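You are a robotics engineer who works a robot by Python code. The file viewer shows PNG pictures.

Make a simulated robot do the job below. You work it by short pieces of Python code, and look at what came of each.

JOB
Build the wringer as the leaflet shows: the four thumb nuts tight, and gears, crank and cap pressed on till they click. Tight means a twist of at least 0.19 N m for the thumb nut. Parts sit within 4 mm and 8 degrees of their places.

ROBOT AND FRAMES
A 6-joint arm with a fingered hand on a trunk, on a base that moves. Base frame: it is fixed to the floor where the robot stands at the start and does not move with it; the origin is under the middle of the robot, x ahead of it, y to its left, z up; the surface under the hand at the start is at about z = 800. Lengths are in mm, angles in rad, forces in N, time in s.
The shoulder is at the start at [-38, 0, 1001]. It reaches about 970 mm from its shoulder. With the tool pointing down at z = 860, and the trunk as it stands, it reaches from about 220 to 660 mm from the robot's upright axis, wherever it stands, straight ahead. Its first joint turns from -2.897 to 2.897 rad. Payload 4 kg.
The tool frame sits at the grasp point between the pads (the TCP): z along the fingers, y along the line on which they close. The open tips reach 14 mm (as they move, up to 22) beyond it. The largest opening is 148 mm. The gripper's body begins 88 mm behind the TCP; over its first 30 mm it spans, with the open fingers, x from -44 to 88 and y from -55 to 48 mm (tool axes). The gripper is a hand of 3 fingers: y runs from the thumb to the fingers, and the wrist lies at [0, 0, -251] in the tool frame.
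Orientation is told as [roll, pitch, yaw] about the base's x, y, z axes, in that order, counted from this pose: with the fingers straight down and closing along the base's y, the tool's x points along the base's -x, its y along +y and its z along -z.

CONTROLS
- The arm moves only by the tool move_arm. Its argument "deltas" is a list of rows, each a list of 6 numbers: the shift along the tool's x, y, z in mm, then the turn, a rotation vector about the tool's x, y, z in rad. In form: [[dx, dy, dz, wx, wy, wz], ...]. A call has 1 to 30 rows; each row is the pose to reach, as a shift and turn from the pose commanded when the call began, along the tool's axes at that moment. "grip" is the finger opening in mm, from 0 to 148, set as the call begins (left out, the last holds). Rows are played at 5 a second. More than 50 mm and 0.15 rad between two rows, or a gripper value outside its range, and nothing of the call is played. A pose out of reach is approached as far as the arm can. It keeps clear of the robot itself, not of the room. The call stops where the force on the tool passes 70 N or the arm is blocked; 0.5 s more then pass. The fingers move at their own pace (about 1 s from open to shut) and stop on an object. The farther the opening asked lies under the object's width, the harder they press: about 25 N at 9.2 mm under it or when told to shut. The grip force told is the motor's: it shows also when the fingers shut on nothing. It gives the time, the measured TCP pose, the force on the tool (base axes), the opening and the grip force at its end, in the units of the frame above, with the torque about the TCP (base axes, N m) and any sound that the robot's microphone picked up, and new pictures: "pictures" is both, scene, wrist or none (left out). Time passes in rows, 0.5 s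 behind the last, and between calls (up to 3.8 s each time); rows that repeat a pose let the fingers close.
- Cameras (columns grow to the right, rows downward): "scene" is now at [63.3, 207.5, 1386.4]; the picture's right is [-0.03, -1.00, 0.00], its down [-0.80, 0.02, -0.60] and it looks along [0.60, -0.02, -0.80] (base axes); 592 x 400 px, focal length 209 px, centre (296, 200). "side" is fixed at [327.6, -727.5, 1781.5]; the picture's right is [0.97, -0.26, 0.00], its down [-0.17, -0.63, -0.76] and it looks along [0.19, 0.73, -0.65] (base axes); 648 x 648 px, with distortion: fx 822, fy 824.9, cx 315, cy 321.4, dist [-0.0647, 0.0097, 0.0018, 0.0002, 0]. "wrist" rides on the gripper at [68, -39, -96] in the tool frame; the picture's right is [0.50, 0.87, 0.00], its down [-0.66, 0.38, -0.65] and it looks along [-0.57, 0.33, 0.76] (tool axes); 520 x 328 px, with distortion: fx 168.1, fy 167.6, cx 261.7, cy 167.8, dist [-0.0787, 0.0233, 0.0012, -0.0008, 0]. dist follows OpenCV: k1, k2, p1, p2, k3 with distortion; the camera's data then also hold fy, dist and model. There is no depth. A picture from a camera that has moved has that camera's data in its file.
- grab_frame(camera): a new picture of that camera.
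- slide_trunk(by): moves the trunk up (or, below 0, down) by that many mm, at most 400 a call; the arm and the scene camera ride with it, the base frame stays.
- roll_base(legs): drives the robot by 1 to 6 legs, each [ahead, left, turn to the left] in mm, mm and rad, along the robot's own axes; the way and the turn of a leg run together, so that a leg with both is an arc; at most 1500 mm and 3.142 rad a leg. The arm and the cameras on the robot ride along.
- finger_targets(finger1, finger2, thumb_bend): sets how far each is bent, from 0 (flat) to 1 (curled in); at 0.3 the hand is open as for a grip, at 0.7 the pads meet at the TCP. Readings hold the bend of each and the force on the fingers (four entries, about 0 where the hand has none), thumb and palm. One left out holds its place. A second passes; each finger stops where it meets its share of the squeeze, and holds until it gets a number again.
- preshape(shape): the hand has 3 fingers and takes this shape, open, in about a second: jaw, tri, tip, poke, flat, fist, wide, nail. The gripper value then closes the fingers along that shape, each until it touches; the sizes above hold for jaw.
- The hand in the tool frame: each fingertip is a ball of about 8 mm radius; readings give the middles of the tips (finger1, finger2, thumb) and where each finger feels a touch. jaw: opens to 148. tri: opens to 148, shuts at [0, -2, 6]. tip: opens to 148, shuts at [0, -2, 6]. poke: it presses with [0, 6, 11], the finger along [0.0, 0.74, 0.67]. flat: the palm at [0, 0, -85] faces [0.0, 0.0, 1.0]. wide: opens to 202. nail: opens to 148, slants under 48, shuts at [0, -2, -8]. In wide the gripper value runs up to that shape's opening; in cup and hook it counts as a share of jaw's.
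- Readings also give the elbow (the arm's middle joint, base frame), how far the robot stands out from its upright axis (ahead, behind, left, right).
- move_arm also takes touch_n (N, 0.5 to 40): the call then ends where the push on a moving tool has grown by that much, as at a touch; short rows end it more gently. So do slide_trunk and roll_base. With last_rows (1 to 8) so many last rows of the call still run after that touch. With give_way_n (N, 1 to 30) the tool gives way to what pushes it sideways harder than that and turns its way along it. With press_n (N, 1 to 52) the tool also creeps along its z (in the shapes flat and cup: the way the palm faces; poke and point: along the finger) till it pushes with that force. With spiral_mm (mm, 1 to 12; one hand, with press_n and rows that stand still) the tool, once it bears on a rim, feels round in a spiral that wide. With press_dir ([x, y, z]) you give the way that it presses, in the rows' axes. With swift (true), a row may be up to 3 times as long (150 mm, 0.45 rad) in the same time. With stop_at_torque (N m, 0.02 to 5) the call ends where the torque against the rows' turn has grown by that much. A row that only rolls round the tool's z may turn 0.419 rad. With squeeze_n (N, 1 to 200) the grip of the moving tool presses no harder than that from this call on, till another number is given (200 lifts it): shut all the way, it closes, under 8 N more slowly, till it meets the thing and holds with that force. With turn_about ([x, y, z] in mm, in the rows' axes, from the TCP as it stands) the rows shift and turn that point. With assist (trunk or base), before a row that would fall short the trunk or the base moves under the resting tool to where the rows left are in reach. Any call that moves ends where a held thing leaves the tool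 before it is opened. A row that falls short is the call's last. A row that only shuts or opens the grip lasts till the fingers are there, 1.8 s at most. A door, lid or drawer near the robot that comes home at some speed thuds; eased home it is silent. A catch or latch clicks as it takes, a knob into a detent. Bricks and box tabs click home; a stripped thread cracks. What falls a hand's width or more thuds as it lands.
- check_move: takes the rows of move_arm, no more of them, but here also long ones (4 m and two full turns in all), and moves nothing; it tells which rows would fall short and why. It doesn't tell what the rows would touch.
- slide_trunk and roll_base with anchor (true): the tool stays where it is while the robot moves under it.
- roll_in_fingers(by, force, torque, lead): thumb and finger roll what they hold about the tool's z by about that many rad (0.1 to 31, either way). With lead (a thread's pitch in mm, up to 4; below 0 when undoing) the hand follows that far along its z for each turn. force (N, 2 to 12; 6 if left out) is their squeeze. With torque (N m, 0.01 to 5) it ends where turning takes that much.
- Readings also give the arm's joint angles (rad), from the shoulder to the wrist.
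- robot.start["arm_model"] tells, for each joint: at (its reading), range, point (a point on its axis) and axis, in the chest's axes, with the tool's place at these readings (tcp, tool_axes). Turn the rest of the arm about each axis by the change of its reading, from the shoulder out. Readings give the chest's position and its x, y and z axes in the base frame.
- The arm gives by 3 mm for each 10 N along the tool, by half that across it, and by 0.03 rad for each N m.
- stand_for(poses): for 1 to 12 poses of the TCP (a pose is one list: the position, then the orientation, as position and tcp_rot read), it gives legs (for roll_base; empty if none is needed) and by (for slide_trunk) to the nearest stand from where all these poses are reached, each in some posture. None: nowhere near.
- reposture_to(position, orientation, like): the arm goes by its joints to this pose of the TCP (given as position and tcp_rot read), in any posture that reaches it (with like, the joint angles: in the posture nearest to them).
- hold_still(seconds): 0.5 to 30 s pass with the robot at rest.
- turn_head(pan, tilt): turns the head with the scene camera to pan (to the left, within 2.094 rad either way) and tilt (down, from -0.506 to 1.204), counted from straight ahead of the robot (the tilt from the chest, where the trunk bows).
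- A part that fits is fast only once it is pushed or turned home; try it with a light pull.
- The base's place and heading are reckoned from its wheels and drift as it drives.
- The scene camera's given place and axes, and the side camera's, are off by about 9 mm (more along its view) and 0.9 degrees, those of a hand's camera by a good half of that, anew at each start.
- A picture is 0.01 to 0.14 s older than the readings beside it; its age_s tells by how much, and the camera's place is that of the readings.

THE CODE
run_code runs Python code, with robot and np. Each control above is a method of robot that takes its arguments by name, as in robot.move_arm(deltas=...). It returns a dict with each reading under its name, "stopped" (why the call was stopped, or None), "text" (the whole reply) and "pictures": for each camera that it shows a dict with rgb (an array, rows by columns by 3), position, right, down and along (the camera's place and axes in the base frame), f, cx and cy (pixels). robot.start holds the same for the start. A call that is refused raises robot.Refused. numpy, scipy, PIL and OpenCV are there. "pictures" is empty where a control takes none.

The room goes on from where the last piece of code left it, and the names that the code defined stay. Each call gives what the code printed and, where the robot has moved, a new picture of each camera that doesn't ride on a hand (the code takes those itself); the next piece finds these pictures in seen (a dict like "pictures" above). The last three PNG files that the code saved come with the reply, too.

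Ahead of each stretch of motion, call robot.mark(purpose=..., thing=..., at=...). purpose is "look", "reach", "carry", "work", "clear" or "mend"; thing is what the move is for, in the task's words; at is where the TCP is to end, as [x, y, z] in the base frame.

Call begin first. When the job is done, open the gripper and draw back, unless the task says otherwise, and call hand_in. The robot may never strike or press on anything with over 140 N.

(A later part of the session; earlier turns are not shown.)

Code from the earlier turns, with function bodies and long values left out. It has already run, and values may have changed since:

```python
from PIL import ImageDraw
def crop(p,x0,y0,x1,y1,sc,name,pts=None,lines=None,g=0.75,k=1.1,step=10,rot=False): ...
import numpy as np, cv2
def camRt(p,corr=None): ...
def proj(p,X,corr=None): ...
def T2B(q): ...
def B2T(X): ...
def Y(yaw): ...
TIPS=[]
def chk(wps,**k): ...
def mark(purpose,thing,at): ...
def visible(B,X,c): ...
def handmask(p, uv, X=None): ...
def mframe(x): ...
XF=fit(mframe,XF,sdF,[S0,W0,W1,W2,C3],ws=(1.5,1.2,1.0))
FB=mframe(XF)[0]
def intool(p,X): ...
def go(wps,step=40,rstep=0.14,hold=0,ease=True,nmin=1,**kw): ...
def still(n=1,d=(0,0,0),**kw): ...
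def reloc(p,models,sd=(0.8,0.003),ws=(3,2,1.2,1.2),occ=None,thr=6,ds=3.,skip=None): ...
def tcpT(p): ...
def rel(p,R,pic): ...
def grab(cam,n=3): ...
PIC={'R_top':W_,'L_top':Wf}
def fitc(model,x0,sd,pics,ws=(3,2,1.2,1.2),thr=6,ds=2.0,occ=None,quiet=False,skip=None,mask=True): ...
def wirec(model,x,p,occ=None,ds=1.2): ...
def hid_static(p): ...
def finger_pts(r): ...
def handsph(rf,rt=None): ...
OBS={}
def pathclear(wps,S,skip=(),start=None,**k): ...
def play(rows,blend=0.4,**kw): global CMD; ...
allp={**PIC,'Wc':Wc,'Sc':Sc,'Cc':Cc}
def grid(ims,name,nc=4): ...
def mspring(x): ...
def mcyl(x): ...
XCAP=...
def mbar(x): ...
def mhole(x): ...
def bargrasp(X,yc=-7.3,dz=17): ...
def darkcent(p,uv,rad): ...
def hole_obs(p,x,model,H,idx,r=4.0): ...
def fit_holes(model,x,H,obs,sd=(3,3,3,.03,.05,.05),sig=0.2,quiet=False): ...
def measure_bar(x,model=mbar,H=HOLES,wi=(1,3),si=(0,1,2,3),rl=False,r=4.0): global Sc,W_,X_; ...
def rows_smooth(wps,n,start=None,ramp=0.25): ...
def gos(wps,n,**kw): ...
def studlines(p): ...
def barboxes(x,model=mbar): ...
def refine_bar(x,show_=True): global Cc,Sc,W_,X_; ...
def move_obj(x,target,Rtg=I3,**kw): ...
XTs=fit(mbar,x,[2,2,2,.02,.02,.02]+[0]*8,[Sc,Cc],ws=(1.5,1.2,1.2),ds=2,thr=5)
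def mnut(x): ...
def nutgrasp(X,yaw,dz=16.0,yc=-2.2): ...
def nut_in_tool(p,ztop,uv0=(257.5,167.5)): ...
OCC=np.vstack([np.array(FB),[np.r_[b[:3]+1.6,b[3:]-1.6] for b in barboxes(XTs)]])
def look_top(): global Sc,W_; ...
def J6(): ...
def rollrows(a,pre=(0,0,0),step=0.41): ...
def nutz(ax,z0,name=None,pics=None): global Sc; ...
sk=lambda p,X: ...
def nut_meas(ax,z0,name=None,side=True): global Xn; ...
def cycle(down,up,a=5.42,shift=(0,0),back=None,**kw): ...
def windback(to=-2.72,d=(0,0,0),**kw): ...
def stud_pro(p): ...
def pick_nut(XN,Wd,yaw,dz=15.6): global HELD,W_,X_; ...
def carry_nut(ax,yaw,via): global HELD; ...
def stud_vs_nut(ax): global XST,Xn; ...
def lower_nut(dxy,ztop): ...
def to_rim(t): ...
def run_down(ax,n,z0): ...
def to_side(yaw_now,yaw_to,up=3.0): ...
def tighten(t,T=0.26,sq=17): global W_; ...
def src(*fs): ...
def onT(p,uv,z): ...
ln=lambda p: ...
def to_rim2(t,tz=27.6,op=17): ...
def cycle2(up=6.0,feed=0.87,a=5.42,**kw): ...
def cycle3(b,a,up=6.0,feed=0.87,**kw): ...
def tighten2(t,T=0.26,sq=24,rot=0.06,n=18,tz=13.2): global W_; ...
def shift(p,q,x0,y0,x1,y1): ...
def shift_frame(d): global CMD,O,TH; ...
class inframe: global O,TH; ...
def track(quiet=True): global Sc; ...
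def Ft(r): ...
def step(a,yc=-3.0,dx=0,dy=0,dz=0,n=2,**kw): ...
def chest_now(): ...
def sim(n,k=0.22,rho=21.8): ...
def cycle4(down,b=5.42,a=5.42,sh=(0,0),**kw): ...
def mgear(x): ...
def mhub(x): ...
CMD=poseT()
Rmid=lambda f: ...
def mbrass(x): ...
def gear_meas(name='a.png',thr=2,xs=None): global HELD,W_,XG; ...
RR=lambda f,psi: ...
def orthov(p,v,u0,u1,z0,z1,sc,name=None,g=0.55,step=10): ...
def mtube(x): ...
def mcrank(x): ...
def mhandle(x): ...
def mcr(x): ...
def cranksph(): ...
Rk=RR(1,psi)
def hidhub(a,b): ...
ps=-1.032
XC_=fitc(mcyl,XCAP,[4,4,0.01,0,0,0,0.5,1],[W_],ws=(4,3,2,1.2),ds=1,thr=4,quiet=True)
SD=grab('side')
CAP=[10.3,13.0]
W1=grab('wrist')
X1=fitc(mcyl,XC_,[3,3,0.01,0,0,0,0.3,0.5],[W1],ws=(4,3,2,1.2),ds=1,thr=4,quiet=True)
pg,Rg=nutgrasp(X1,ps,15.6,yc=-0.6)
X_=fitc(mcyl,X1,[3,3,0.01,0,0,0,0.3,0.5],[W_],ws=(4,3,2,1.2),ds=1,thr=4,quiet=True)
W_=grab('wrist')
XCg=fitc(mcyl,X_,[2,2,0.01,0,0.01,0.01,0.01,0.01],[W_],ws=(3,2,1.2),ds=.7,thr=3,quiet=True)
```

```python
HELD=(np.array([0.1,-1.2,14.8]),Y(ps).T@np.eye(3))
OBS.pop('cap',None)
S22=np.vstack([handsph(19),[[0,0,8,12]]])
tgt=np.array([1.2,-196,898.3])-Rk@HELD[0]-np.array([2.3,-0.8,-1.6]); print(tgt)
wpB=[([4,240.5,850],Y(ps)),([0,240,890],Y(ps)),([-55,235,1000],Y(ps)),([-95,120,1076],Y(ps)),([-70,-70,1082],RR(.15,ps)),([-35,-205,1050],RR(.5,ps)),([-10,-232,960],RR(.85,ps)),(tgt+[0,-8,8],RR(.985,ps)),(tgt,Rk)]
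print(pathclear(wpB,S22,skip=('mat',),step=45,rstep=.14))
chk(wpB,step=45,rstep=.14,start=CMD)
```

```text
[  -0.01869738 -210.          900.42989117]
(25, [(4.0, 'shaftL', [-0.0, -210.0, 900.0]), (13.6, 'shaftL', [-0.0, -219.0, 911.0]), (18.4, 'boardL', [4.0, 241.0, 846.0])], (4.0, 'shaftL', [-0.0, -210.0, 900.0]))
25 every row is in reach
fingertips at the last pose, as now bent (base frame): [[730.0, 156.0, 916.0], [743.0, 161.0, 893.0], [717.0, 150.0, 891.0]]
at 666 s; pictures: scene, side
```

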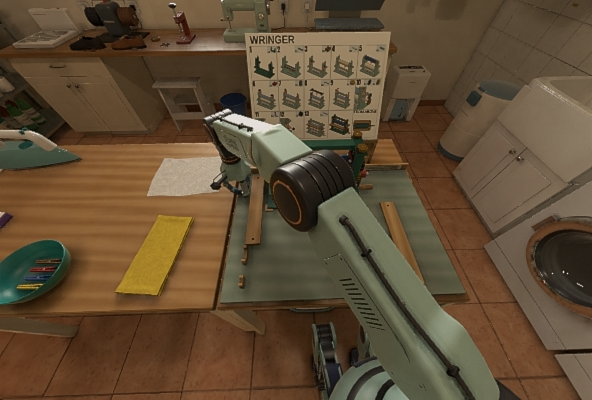

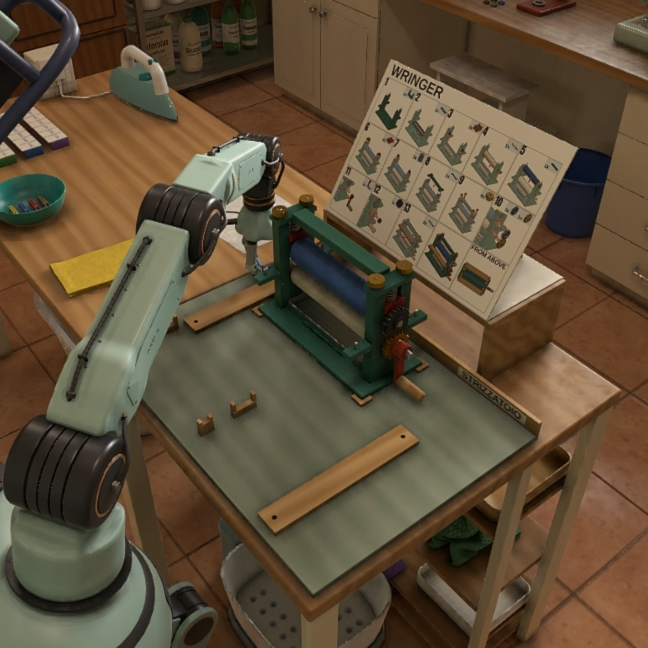

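```python
tgt=np.array([0,-212,900.4])
wpB[-2]=(tgt+[0,-8,8],RR(.985,ps)); wpB[-1]=(tgt,Rk)
mark('carry','cap',tgt)
r=go(wpB,step=45,rstep=.14,hold=1)
W_=grab('wrist'); PIC['cap_shaft']=allp['cap_shaft']=W_
reloc(W_,[mframe(XF),mbar(XTs)],sd=(2,0.004),ws=(4,3,2,1.2,1.2),skip=hid_static(W_),occ=OCC)
p,Rt=tcpT(W_); c0=p+Rt@HELD[0]; print('tcp',p.round(2),'c0',c0.round(2))
XCs=fitc(mcyl,np.r_[c0,0,np.pi/2,0,10.45,13.3],[1.5,.3,1.5,0.01,0.01,0,0,0],[W_],ws=(3,2,1.5,1.2),ds=.7,thr=2,quiet=True); print(XCs.round(3),intool(W_,XCs[:3]).round(2))
XHm=np.r_[1.2,-157,898.3,0,np.pi/2,0,12.9,16.3]; XSm=np.r_[1.2,-173.3,898.3,0,np.pi/2,0,6,11.7]
crop(W_,220,110,300,195,12,'a.png',g=0.5,lines=wirec(mcyl,XCs,W_)+wirec(mcyl,XHm,W_)+wirec(mcyl,XSm,W_))
crop(W_,220,110,300,195,12,'b.png',g=0.5)
```

```text
t 671.0 T [   1.8 -211.1  899.4] rpy [1.58  1.028 0.009] F [-0.1 -0.2 -0.4] M [ 0.01 -0.03  0.  ] open 20.8 gf 10.3 stop None
   tips [[14.2, 7.7, 4.7], [-14.5, 6.9, 5.2], [-0.2, -15.6, 5.6]] bend [0.66, 0.66, 0.64] ff [8.5, 9.1, 0.0, 0.1, 7.5, 0.0] q [ 0.5   1.02  1.12  1.28  1.99 -1.37]
    touch [[8.4, 5.7, 5.0], [-9.2, 5.1, 4.4], [-0.7, -11.6, 4.1]]
    joints allow a turn about the tool's z of [4.363, -1.571]
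    stops so far 1
reloc n 1077 rms 0.36 dTCP [ 3.02 -1.3  -1.96] drot [-0.0016  0.0006  0.0067]
tcp [   3.86 -213.28  898.67] c0 [   2.62 -198.49  898.2 ]
[   3.105 -198.799  898.342   -0.081    1.565    0.      10.45    13.3  ] [-0.03 -0.72 14.49]
at 671 s; pictures: scene, side, a.png, b.png
```

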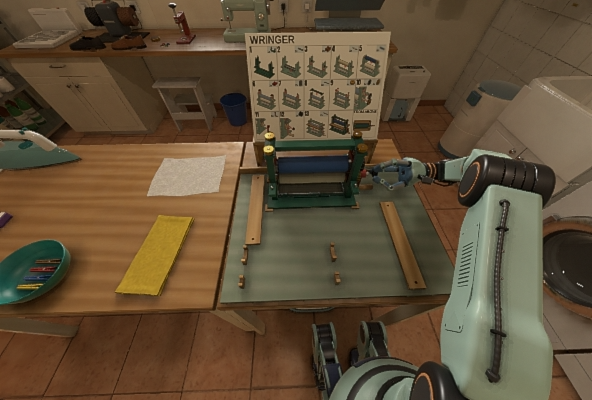

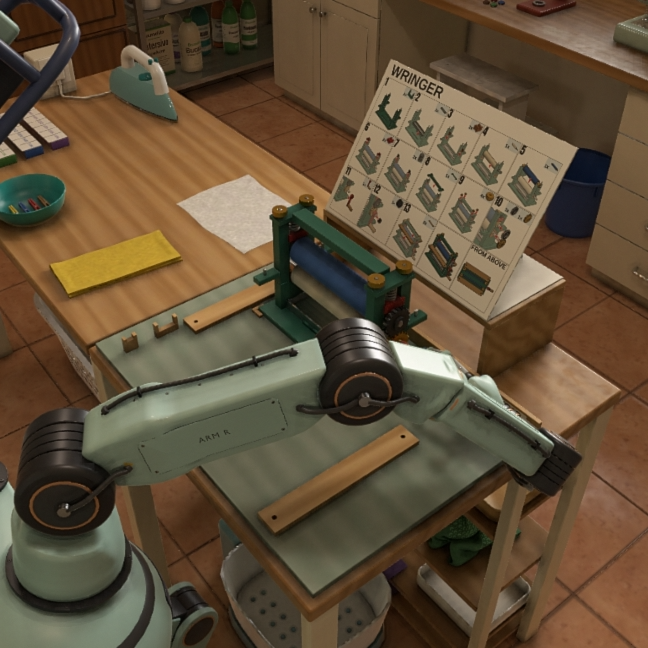

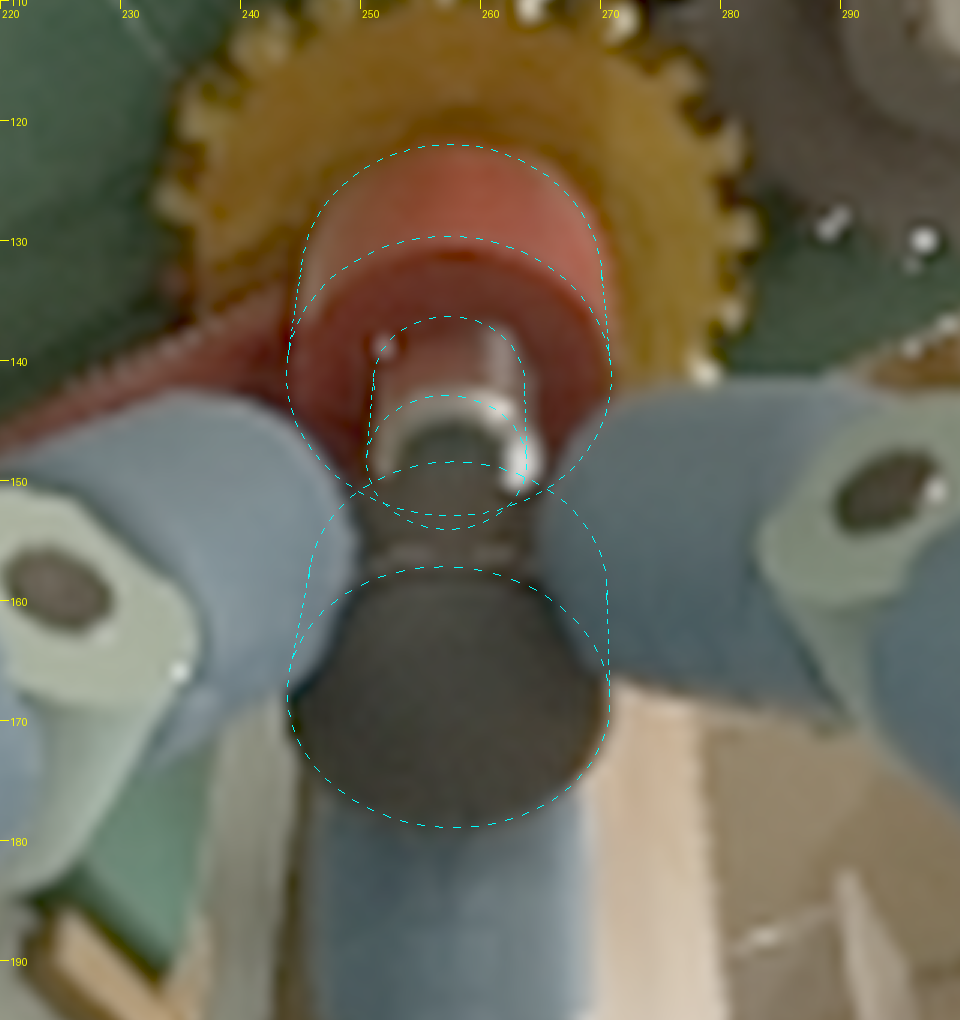

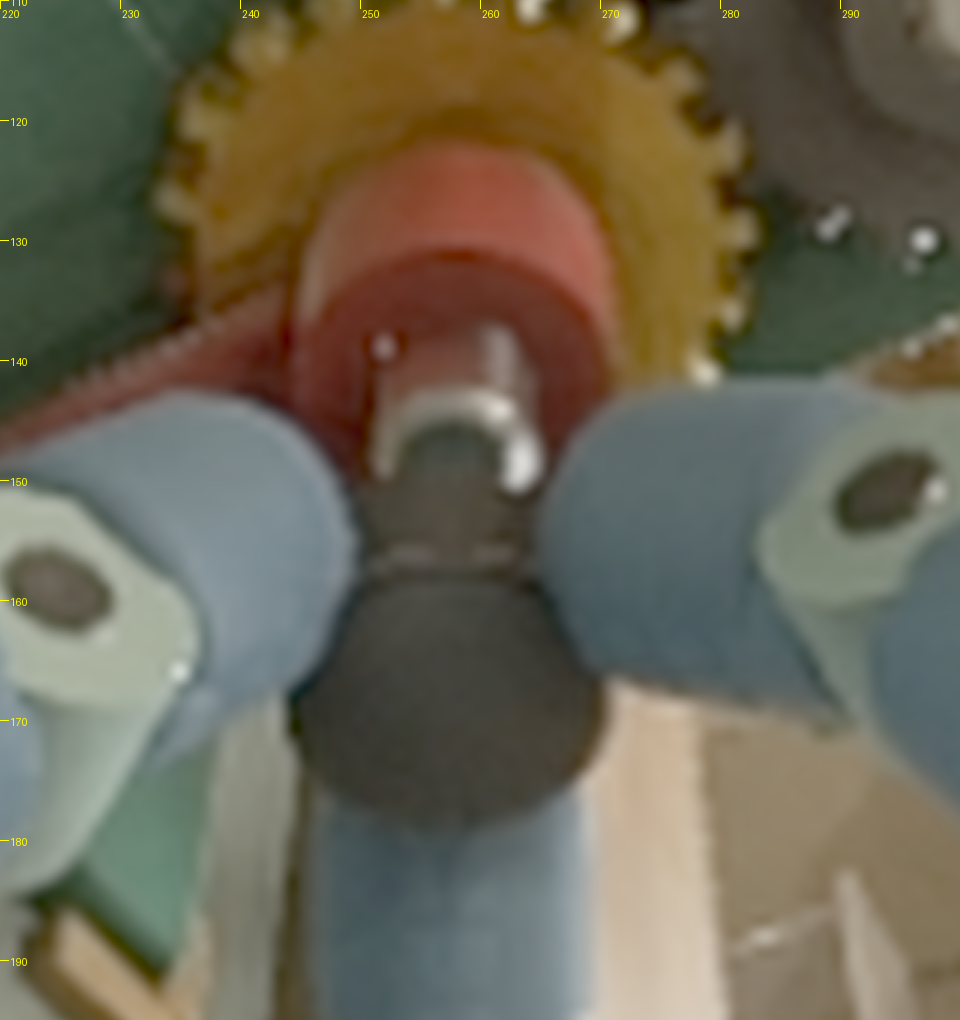

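```python
mark('work','cap',CMD[0]+[-1.3,25,0.2])
R=CMD[1]
rows=[np.r_[R.T@np.array(d),0,0,0] for d in [(-.7,3.5,.1),(-1.3,7,.2),(-1.3,10,.2),(-1.3,12.5,.2),(-1.3,15,.2),(-1.3,17.5,.2),(-1.3,20,.2)]]
r=play(rows,touch_n=6,pictures='wrist')
W_=r['pictures']['wrist']
crop(W_,220,110,300,195,12,'a.png',g=0.5)
```

```text
t 673.3 T [  -0.  -195.7  900.9] rpy [1.577 1.029 0.007] F [ 1.6 -2.8  1.7] M [ 0.02  0.03 -0.03] open 20.9 gf 10.1 stop stopped in row 7: the force on the tool changed by as much as was asked; the commanded pose now lies on the row's line, as far along as the tool got
   tips [[13.4, 7.8, 4.7], [-14.5, 6.9, 5.2], [0.4, -16.3, 4.7]] bend [0.66, 0.66, 0.64] ff [9.8, 10.5, 0.0, 0.0, 7.7, 0.0] q [ 0.48  0.99  1.18  1.28  1.96 -1.4 ]
    touch [[9.5, 5.5, 5.3], [-10.7, 4.6, 3.9], [-0.9, -10.8, 3.1]]
    joints allow a turn about the tool's z of [4.363, -1.571]
    stops so far 1
    stopped in row 7 the force on the tool changed by as much as was asked; the commanded pose now lies on the row's line, as far along as the tool got
at 673 s; pictures: scene, side, a.png
```

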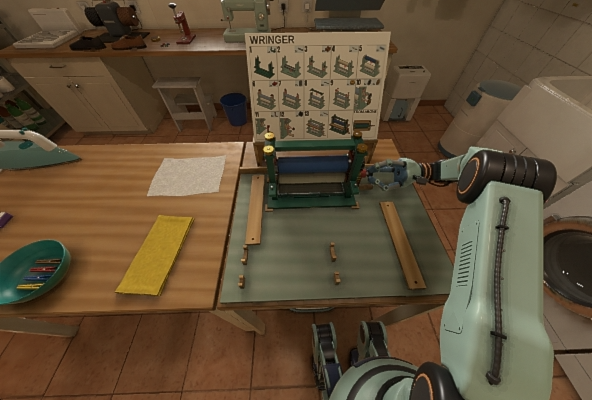

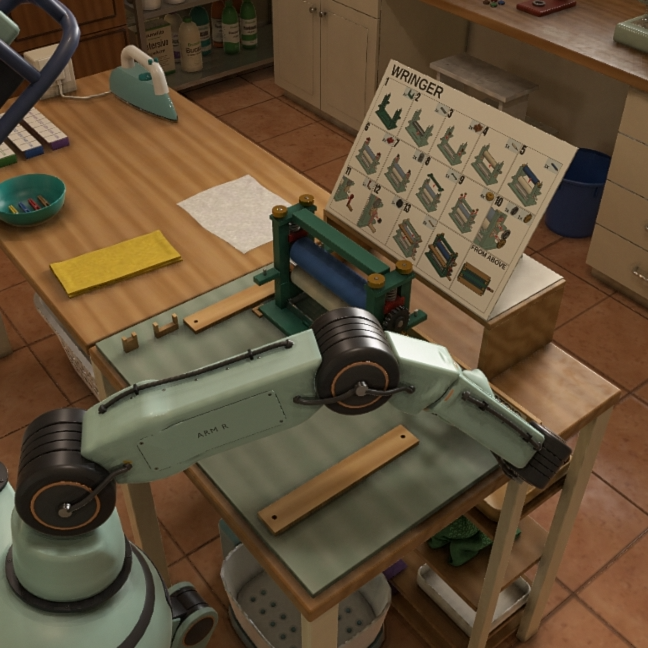

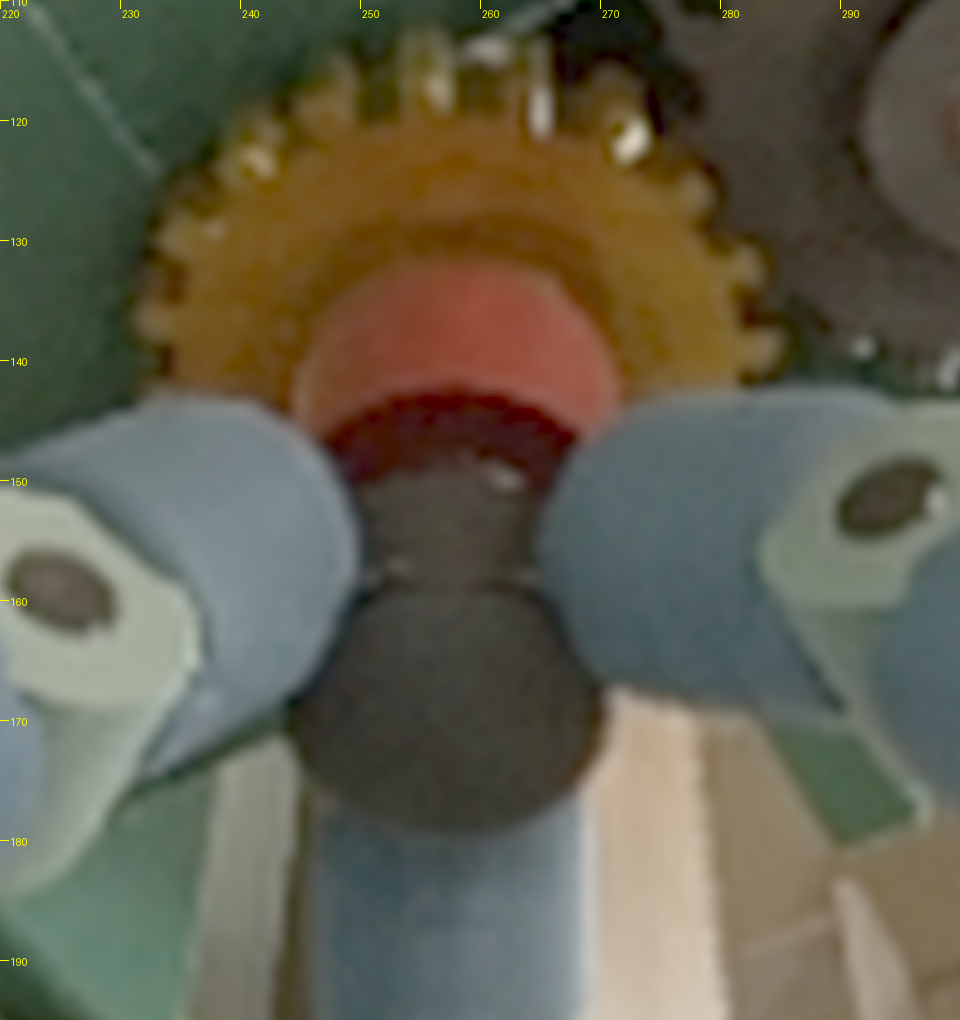

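```python
print(CMD[0])
R=CMD[1]
rows=[np.r_[R.T@np.array(d),0,0,0] for d in [(.6,1,.3),(.6,3,.3),(.6,5,.3),(.6,7,.3),(.6,9,.3),(.6,11,.3),(.6,13,.3)]]
r=play(rows,touch_n=9,pictures='wrist')
W_=r['pictures']['wrist']
crop(W_,220,110,300,195,12,'a.png',g=0.5)
```

```text
[  -0.0203831  -195.71964444  900.9       ]
t 675.6 T [  -0.4 -188.2  901.1] rpy [1.578 1.028 0.009] F [ 0.3 -5.   1.4] M [ 0.05 -0.04 -0.07] open 19.9 gf 9.6 stop stopped in row 7: the force on the tool changed by as much as was asked; the commanded pose now lies on the row's line, as far along as the tool got
   tips [[13.8, 7.7, 4.6], [-13.2, 8.1, 5.9], [0.4, -16.3, 4.7]] bend [0.66, 0.66, 0.64] ff [10.2, 9.1, 0.0, 0.1, 7.4, 0.0] q [ 0.47  0.98  1.2   1.29  1.95 -1.4 ]
    touch [[9.4, 5.6, 5.2], [-9.5, 4.9, 5.5], [-0.4, -10.8, 2.9]]
    joints allow a turn about the tool's z of [4.363, -1.571]
    heard snap
    stops so far 1
    stopped in row 7 the force on the tool changed by as much as was asked; the commanded pose now lies on the row's line, as far along as the tool got
at 676 s; pictures: scene, side, a.png
```

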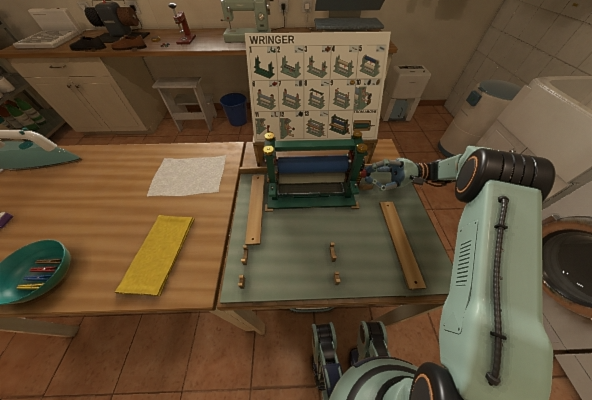

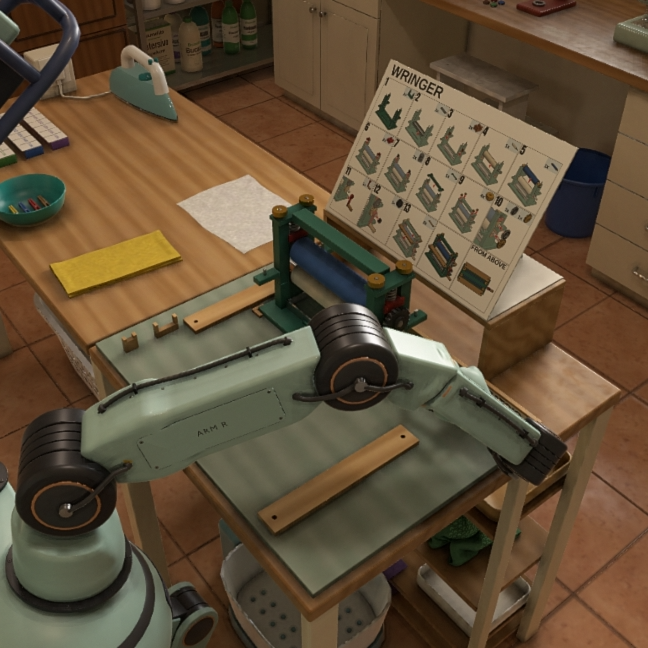

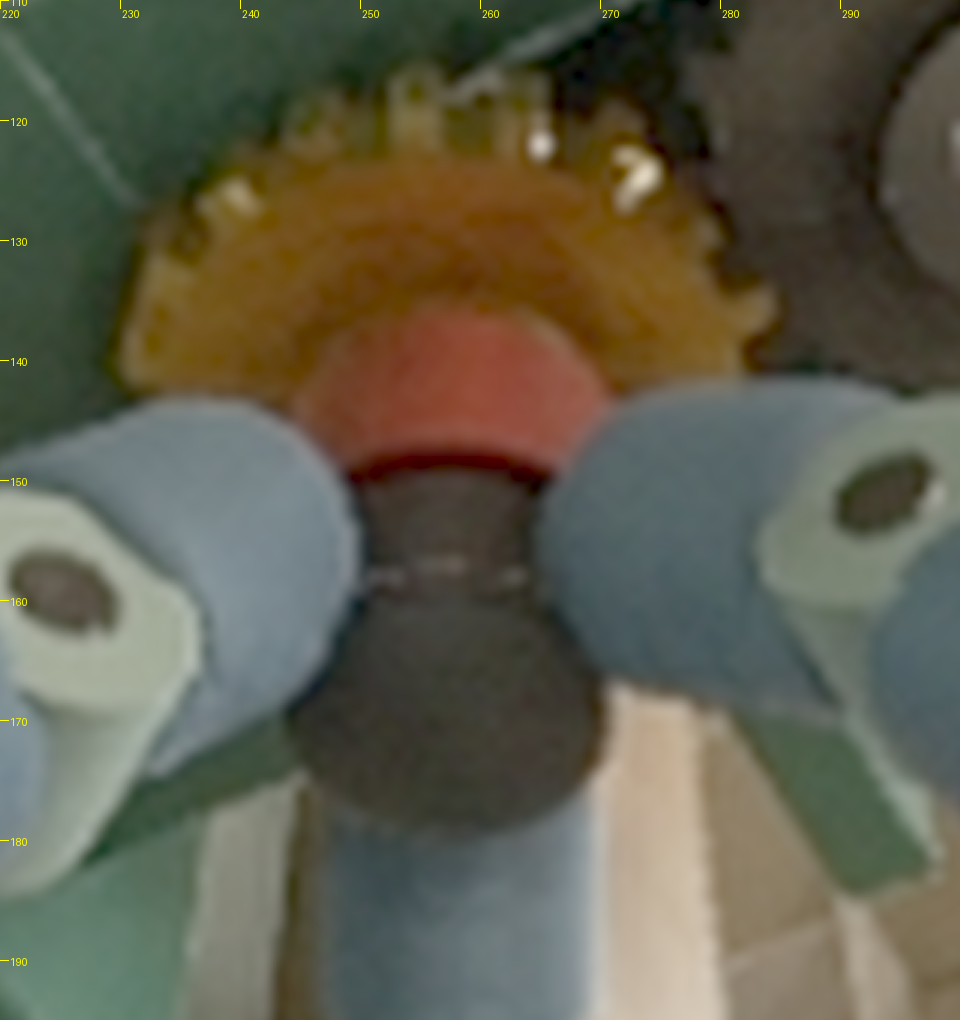

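```python
R=CMD[1]
r=play([np.r_[R.T@np.array([0,d,0]),0,0,0] for d in (-2.5,-5,-5,-5)],pictures='wrist')
W_=r['pictures']['wrist']
crop(W_,220,110,300,195,10,'a.png',g=0.5)
```

```text
t 676.6 T [   0.3 -189.7  900.4] rpy [1.578 1.028 0.01 ] F [-0.3  3.6 -0.2] M [ 0.08 -0.04 -0.01] open 18.9 gf 10.9 stop None
   tips [[14.2, 7.5, 5.8], [-13.7, 8.0, 6.1], [-0.4, -15.8, 5.5]] bend [0.66, 0.66, 0.64] ff [9.0, 8.7, 0.0, 0.0, 7.0, 0.0] q [ 0.47  0.98  1.19  1.29  1.96 -1.4 ]
    mean force [-1.21, 3.33, -0.06]
    touch [[8.7, 6.3, 6.0], [-10.4, 4.6, 4.4], [0.6, -11.1, 2.9]]
    joints allow a turn about the tool's z of [4.363, -1.571]
    stops so far 1
at 677 s; pictures: scene, side, a.png
```

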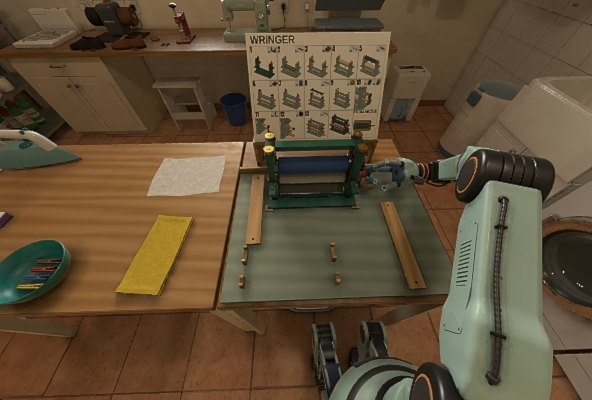

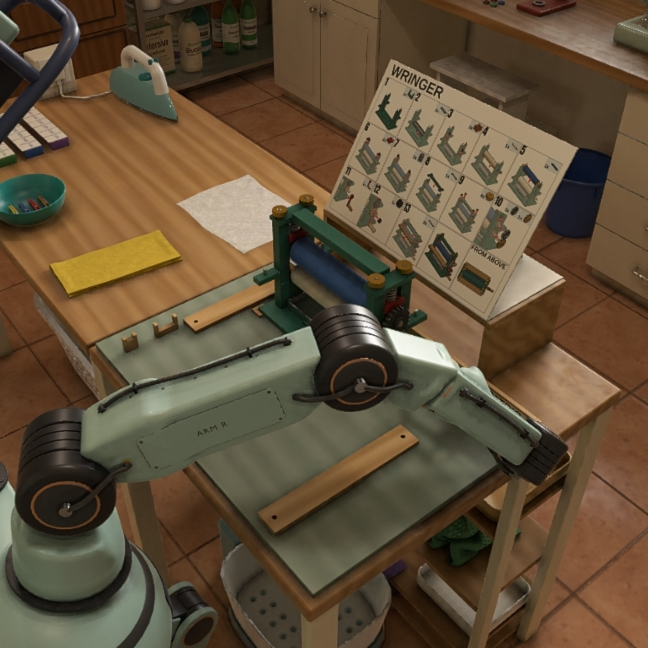

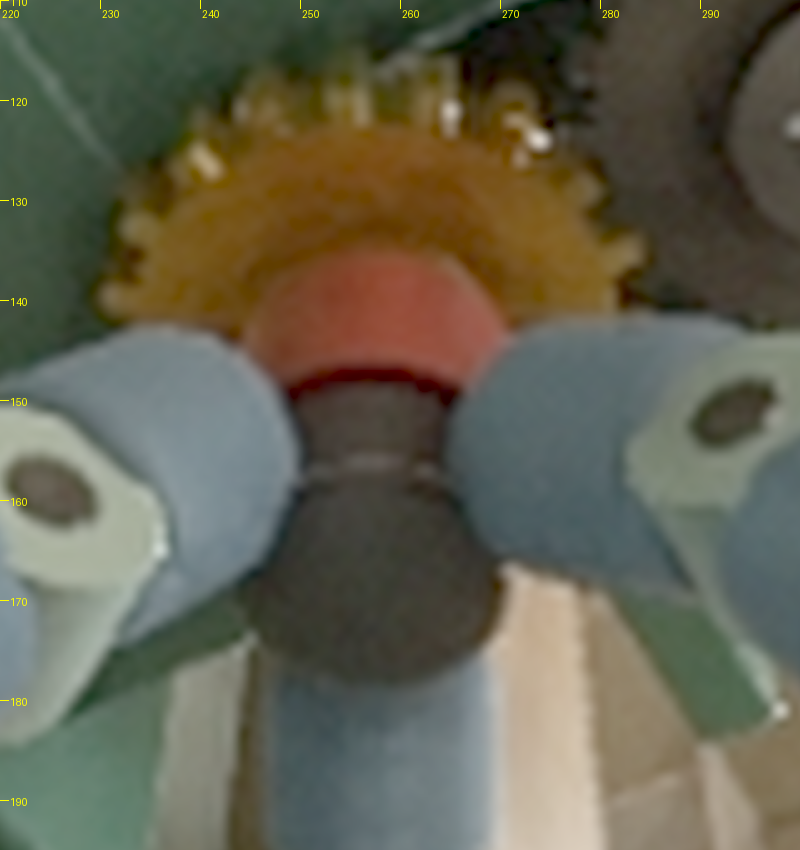

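```python
print(len(TIPS))
prev=None
for i,(s,o,b,t) in enumerate(TIPS):
    key=(s,tuple(np.round(np.array(b)/0.02)))
    if prev is None or s!=prev[0] or np.abs(np.array(b)-prev[1]).max()>0.025:
        t=np.array(t); print(i,s,o,b,'r',np.hypot(t[:,0],t[:,1]).round(1),'z',t[:,2])
    prev=(s,np.array(b))
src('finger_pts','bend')
for r_ in (20,30,40,50): print(r_,np.round(finger_pts(r_),1).tolist())
```

```text
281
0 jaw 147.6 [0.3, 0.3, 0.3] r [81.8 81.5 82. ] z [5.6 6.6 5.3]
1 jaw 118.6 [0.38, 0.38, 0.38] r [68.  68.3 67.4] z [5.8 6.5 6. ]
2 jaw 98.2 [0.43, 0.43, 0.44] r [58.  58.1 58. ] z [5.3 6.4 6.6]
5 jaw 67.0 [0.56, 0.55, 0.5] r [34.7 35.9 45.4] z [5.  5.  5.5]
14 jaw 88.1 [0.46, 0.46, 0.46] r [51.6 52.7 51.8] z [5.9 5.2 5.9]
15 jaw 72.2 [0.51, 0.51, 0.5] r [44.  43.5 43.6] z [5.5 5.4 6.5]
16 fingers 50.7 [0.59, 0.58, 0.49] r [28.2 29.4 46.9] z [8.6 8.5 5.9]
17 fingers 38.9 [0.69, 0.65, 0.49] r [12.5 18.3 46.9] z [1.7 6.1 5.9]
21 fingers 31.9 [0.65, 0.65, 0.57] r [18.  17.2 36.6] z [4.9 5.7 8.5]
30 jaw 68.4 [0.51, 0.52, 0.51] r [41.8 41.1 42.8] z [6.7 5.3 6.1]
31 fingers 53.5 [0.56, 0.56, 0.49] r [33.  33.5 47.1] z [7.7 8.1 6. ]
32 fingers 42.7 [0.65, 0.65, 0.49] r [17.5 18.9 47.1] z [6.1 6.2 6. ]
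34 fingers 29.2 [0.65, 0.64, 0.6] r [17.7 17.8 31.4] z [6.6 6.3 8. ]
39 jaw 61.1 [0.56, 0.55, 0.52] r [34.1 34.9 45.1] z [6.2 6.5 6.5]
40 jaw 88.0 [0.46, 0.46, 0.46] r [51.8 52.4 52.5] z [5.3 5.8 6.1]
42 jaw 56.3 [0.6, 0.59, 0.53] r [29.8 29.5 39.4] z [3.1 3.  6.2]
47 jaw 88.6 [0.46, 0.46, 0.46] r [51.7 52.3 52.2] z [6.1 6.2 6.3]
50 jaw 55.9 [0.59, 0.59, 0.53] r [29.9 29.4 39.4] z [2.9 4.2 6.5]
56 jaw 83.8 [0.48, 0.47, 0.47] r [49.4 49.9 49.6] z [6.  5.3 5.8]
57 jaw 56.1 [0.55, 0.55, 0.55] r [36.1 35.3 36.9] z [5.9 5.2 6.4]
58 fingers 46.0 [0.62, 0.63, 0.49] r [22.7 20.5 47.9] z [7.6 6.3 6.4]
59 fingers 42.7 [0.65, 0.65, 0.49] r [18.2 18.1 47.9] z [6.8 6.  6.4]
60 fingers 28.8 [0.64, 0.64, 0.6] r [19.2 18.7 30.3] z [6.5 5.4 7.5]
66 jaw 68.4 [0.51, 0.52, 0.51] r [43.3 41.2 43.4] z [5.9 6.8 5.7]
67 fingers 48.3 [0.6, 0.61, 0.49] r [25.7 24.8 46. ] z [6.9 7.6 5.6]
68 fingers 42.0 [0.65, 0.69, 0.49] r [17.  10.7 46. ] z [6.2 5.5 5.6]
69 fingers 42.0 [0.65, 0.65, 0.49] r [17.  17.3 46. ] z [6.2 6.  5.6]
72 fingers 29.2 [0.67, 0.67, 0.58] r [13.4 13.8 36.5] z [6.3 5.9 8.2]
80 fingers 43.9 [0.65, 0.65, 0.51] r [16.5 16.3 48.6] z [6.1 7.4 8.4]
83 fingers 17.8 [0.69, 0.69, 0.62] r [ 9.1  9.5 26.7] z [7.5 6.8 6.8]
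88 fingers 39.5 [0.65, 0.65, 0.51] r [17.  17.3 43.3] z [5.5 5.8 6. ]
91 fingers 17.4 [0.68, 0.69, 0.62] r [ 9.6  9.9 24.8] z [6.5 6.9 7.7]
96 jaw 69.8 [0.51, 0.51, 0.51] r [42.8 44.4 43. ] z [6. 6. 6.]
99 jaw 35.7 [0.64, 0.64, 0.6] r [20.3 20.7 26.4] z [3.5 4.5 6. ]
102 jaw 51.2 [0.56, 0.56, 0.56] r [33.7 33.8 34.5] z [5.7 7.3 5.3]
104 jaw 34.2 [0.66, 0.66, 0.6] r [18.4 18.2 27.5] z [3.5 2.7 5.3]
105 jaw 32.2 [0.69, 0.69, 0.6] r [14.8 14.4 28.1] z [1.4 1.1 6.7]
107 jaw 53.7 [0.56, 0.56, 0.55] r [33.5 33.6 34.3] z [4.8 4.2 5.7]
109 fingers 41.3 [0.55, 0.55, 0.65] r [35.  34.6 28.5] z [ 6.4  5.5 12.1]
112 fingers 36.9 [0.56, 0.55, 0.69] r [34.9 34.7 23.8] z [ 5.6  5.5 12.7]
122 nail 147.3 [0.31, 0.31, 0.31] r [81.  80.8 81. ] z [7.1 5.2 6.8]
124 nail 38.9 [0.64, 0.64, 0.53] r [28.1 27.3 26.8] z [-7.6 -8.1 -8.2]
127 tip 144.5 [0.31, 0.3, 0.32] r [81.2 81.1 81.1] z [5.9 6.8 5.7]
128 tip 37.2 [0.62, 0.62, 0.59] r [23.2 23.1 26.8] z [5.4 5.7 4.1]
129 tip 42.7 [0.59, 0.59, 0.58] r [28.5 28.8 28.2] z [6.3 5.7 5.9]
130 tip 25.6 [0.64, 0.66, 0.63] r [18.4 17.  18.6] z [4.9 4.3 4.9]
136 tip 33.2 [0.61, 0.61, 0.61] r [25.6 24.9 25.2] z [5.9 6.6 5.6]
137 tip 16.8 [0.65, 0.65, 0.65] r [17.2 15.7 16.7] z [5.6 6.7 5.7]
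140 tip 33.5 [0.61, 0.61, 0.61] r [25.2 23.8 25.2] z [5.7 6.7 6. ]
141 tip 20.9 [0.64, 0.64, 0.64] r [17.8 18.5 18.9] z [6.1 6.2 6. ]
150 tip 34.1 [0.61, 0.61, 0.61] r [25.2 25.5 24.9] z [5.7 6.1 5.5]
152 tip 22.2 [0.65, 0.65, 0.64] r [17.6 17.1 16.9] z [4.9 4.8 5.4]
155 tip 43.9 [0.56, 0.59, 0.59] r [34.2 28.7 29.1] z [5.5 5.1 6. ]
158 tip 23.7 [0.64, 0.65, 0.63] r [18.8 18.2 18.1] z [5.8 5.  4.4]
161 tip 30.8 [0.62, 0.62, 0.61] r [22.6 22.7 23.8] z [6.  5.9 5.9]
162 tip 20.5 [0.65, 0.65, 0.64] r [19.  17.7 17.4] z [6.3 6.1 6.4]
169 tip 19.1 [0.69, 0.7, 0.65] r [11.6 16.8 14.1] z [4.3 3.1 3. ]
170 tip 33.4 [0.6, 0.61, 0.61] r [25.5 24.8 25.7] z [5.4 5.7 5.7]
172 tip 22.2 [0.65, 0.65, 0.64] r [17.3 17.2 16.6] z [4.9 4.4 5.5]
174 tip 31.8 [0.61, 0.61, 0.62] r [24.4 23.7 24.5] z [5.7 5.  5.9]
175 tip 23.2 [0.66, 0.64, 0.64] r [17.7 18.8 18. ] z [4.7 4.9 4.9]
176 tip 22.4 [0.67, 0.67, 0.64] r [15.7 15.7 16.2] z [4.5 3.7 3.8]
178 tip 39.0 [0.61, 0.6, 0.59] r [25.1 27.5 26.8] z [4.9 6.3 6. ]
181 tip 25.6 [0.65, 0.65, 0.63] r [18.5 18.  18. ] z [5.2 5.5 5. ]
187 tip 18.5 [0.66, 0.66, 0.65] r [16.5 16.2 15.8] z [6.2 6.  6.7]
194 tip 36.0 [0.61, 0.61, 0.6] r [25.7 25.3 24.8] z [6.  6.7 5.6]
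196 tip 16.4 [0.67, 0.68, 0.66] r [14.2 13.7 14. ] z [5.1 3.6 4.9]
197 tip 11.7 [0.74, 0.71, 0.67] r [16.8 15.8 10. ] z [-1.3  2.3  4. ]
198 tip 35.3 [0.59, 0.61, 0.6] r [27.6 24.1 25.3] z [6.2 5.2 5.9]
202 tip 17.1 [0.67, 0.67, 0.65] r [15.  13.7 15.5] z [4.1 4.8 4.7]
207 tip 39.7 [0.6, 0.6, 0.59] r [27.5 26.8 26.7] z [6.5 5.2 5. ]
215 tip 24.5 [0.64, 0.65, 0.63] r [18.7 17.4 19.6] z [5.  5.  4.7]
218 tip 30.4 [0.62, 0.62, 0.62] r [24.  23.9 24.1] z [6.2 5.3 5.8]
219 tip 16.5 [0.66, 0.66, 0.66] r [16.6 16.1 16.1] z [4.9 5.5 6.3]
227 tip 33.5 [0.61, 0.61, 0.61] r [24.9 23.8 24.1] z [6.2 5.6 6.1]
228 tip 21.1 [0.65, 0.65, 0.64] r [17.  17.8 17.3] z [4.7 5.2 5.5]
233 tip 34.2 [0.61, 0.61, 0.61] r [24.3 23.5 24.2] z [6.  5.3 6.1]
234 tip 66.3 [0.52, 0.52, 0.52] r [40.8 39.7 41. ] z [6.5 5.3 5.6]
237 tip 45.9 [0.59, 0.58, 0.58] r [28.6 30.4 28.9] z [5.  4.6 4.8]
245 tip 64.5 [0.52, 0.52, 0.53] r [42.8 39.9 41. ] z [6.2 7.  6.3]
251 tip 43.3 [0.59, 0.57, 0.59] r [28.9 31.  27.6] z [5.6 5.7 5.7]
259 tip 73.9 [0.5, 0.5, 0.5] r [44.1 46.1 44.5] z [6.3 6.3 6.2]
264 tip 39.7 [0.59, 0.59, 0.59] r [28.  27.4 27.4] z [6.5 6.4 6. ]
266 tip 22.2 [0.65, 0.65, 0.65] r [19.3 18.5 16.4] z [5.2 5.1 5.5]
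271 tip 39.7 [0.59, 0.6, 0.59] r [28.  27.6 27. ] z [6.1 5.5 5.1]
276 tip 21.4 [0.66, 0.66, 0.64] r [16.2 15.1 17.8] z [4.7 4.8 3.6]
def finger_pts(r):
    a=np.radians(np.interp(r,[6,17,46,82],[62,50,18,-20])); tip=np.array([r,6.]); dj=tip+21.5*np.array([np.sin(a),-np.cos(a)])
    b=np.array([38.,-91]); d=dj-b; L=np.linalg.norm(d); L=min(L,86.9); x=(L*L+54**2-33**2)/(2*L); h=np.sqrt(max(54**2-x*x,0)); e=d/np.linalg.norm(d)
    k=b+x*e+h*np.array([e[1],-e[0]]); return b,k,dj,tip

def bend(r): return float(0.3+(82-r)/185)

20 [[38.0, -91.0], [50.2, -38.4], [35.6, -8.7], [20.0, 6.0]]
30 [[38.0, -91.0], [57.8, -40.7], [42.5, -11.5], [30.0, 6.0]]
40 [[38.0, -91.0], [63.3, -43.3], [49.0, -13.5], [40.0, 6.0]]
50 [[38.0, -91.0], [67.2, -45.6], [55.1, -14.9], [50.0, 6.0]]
at 677 s; pictures: none, as the robot has not moved
```

```python
import contextlib
for k in PIC:
    if k not in allp: allp[k]=PIC[k]
allp['side_cap']=SD
PEG0={'NR':(-65,-125),'NL':(-65,125),'FR':(65,-125),'FL':(65,125)}
cand={}
for k,p in allp.items():
    with (inframe('A') if p.get('frame')=='A' else contextlib.nullcontext()):
        Rc,tc=camRt(p); cam=B2T(tc)
        for n,(u,v) in PEG0.items():
            X=np.array([[u,v,920.]]); XB=T2B(X); d=((XB-tc)@Rc)[0]
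            if d[2]<20 or np.hypot(d[0],d[1])>1.9*d[2]: continue
            uv=proj(p,XB); h,w=p['rgb'].shape[:2]
            if not(8<uv[0,0]<w-8 and 8<uv[0,1]<h-8): continue
            if not visible(np.array(FB),X,cam)[0]: continue
            if p['cam']=='wrist' and handmask(p,uv,XB)[0]: continue
            cand.setdefault(n,[]).append((k,uv[0].round(1).tolist(),round(float(np.linalg.norm(X[0]-cam))),'adj' in p))
for n in cand: print(n,cand[n])
```

```text
Traceback (most recent call last):
  File "code271", line 10, in <module>
    Rc,tc=camRt(p); cam=B2T(tc)
          ~~~~~^^^
KeyError: 'cam'
at 677 s; pictures: none, as the robot has not moved
```

```python
cand={}
for k,p in allp.items():
    if 'cam' not in p: print('skip',k); continue
    with (inframe('A') if p.get('frame')=='A' else contextlib.nullcontext()):
        Rc,tc=camRt(p); cam=B2T(tc)
        for n,(u,v) in PEG0.items():
            X=np.array([[u,v,920.]]); XB=T2B(X); d=((XB-tc)@Rc)[0]
            if d[2]<20 or np.hypot(d[0],d[1])>1.9*d[2]: continue
            uv=proj(p,XB); h,w=p['rgb'].shape[:2]
            if not(8<uv[0,0]<w-8 and 8<uv[0,1]<h-8): continue
            if not visible(np.array(FB),X,cam)[0]: continue
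            if p['cam']=='wrist' and handmask(p,uv,XB)[0]: continue
            cand.setdefault(n,[]).append((k,uv[0].round(1).tolist(),round(float(np.linalg.norm(X[0]-cam))),'adj' in p))
for n in cand: print(n,cand[n])
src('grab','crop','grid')
```

```text
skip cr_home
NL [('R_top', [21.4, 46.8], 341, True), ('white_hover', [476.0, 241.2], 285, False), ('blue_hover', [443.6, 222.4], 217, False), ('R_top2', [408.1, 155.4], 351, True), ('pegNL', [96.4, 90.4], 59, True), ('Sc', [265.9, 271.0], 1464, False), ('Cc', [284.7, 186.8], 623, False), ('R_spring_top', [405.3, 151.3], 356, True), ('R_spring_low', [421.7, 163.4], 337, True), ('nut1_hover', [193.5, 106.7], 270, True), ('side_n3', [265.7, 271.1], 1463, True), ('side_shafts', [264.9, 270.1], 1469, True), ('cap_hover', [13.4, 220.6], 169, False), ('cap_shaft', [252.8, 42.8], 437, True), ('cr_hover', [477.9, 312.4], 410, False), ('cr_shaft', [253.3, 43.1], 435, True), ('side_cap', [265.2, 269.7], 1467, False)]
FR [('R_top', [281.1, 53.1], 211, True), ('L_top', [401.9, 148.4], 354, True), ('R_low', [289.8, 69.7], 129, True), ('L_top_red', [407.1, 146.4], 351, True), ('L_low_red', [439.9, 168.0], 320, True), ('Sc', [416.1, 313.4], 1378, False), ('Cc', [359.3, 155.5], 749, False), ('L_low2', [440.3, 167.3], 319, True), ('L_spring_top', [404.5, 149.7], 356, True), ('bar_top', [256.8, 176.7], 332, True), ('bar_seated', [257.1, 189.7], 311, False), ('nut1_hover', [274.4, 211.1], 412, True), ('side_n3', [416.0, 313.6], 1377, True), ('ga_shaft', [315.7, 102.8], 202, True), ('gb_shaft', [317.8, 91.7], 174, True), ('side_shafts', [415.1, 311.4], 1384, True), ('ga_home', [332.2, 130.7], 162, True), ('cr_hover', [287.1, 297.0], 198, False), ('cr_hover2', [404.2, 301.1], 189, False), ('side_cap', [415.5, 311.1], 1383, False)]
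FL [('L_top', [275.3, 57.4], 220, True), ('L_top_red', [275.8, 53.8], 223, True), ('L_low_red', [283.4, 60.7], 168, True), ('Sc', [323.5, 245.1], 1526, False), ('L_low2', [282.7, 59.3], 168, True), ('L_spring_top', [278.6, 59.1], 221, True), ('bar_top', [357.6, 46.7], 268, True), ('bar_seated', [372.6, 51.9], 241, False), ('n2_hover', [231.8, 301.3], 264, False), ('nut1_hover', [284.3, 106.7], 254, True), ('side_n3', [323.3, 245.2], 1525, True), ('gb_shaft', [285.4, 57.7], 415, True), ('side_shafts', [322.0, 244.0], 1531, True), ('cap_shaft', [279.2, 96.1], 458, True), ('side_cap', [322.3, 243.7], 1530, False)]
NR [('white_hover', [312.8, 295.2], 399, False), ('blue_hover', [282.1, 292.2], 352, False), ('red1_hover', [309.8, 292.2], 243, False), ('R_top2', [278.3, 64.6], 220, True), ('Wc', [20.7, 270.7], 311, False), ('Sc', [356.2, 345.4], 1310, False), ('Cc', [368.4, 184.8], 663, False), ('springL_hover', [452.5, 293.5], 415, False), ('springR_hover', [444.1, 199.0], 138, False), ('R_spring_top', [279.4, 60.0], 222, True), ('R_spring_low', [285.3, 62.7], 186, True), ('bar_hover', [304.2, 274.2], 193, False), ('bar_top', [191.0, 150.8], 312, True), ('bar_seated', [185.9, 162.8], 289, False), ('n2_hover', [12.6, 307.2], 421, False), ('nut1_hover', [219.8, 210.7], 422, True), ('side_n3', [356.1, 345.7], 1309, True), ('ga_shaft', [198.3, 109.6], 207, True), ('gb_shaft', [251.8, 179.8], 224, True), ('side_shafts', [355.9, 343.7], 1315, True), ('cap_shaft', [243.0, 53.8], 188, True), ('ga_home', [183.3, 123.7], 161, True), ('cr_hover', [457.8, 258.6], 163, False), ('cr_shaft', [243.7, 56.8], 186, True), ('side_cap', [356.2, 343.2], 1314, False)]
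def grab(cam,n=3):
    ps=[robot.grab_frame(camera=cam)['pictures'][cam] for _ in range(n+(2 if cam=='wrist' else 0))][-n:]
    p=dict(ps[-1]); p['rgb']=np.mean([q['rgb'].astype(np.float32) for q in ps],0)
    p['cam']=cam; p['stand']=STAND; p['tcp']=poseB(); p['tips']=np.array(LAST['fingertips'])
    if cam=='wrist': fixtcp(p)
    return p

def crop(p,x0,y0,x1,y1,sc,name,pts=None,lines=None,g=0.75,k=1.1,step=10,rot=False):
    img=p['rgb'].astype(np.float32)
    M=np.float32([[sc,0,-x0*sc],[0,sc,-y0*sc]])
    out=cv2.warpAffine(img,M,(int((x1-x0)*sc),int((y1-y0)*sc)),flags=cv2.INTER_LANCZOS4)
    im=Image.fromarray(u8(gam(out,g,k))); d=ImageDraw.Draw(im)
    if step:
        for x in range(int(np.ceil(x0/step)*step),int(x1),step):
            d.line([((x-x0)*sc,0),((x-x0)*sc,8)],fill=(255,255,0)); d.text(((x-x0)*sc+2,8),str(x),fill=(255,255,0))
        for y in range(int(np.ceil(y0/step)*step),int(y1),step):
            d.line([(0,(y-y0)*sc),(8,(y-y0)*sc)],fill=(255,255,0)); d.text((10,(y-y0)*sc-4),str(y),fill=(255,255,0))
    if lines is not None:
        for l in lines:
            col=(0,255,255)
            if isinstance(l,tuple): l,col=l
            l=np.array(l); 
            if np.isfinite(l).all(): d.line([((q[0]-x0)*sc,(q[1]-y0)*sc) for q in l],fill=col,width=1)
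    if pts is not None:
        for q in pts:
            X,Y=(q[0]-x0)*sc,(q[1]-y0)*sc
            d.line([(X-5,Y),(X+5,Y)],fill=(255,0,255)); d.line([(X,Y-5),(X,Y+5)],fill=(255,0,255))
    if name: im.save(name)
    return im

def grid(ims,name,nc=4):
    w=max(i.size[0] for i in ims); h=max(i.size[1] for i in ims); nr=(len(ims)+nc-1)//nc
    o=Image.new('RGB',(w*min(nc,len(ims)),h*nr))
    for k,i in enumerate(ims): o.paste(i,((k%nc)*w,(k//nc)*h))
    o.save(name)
at 677 s; pictures: none, as the robot has not moved
```

```python
def ctx(p): return inframe('A') if p.get('frame')=='A' else contextlib.nullcontext()
def pegcrop(k,x,lab='',wire_=True,model=None):
    p=allp[k]
    with ctx(p):
        uv=proj(p,T2B(np.array([[x[0],x[1],x[2]+x[7]/2]])))[0]; Rc,tc=camRt(p); d=np.linalg.norm(B2T(tc)-x[:3]); f=822 if p['cam']=='side' else 168
        hw=max(8,int(16*f/d*(1.3 if p['cam']=='wrist' else 1)))
        im=crop(p,uv[0]-hw,uv[1]-hw,uv[0]+hw,uv[1]+hw,130/hw,None,g=0.6,step=0,lines=wirec(model or mcyl,x,p,ds=.3) if wire_ else None)
    ImageDraw.Draw(im).text((2,2),k+' '+lab,fill=(255,255,0)); return im
XP={n:np.array([u,v,909.85,0,0,0,3,12]) for n,(u,v) in PEG0.items()}
sel={'NL':['pegNL','nut1_hover','R_spring_low','side_shafts'],'FR':['R_low','R_top','gb_shaft','ga_home'],'FL':['L_low2','L_top','nut1_hover','side_shafts'],'NR':['R_spring_low','cap_shaft','ga_home','side_shafts']}
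grid([pegcrop(k,XP[n],n) for n in sel for k in sel[n]],'a.png',4)
```

```text
at 677 s; pictures: a.png
```

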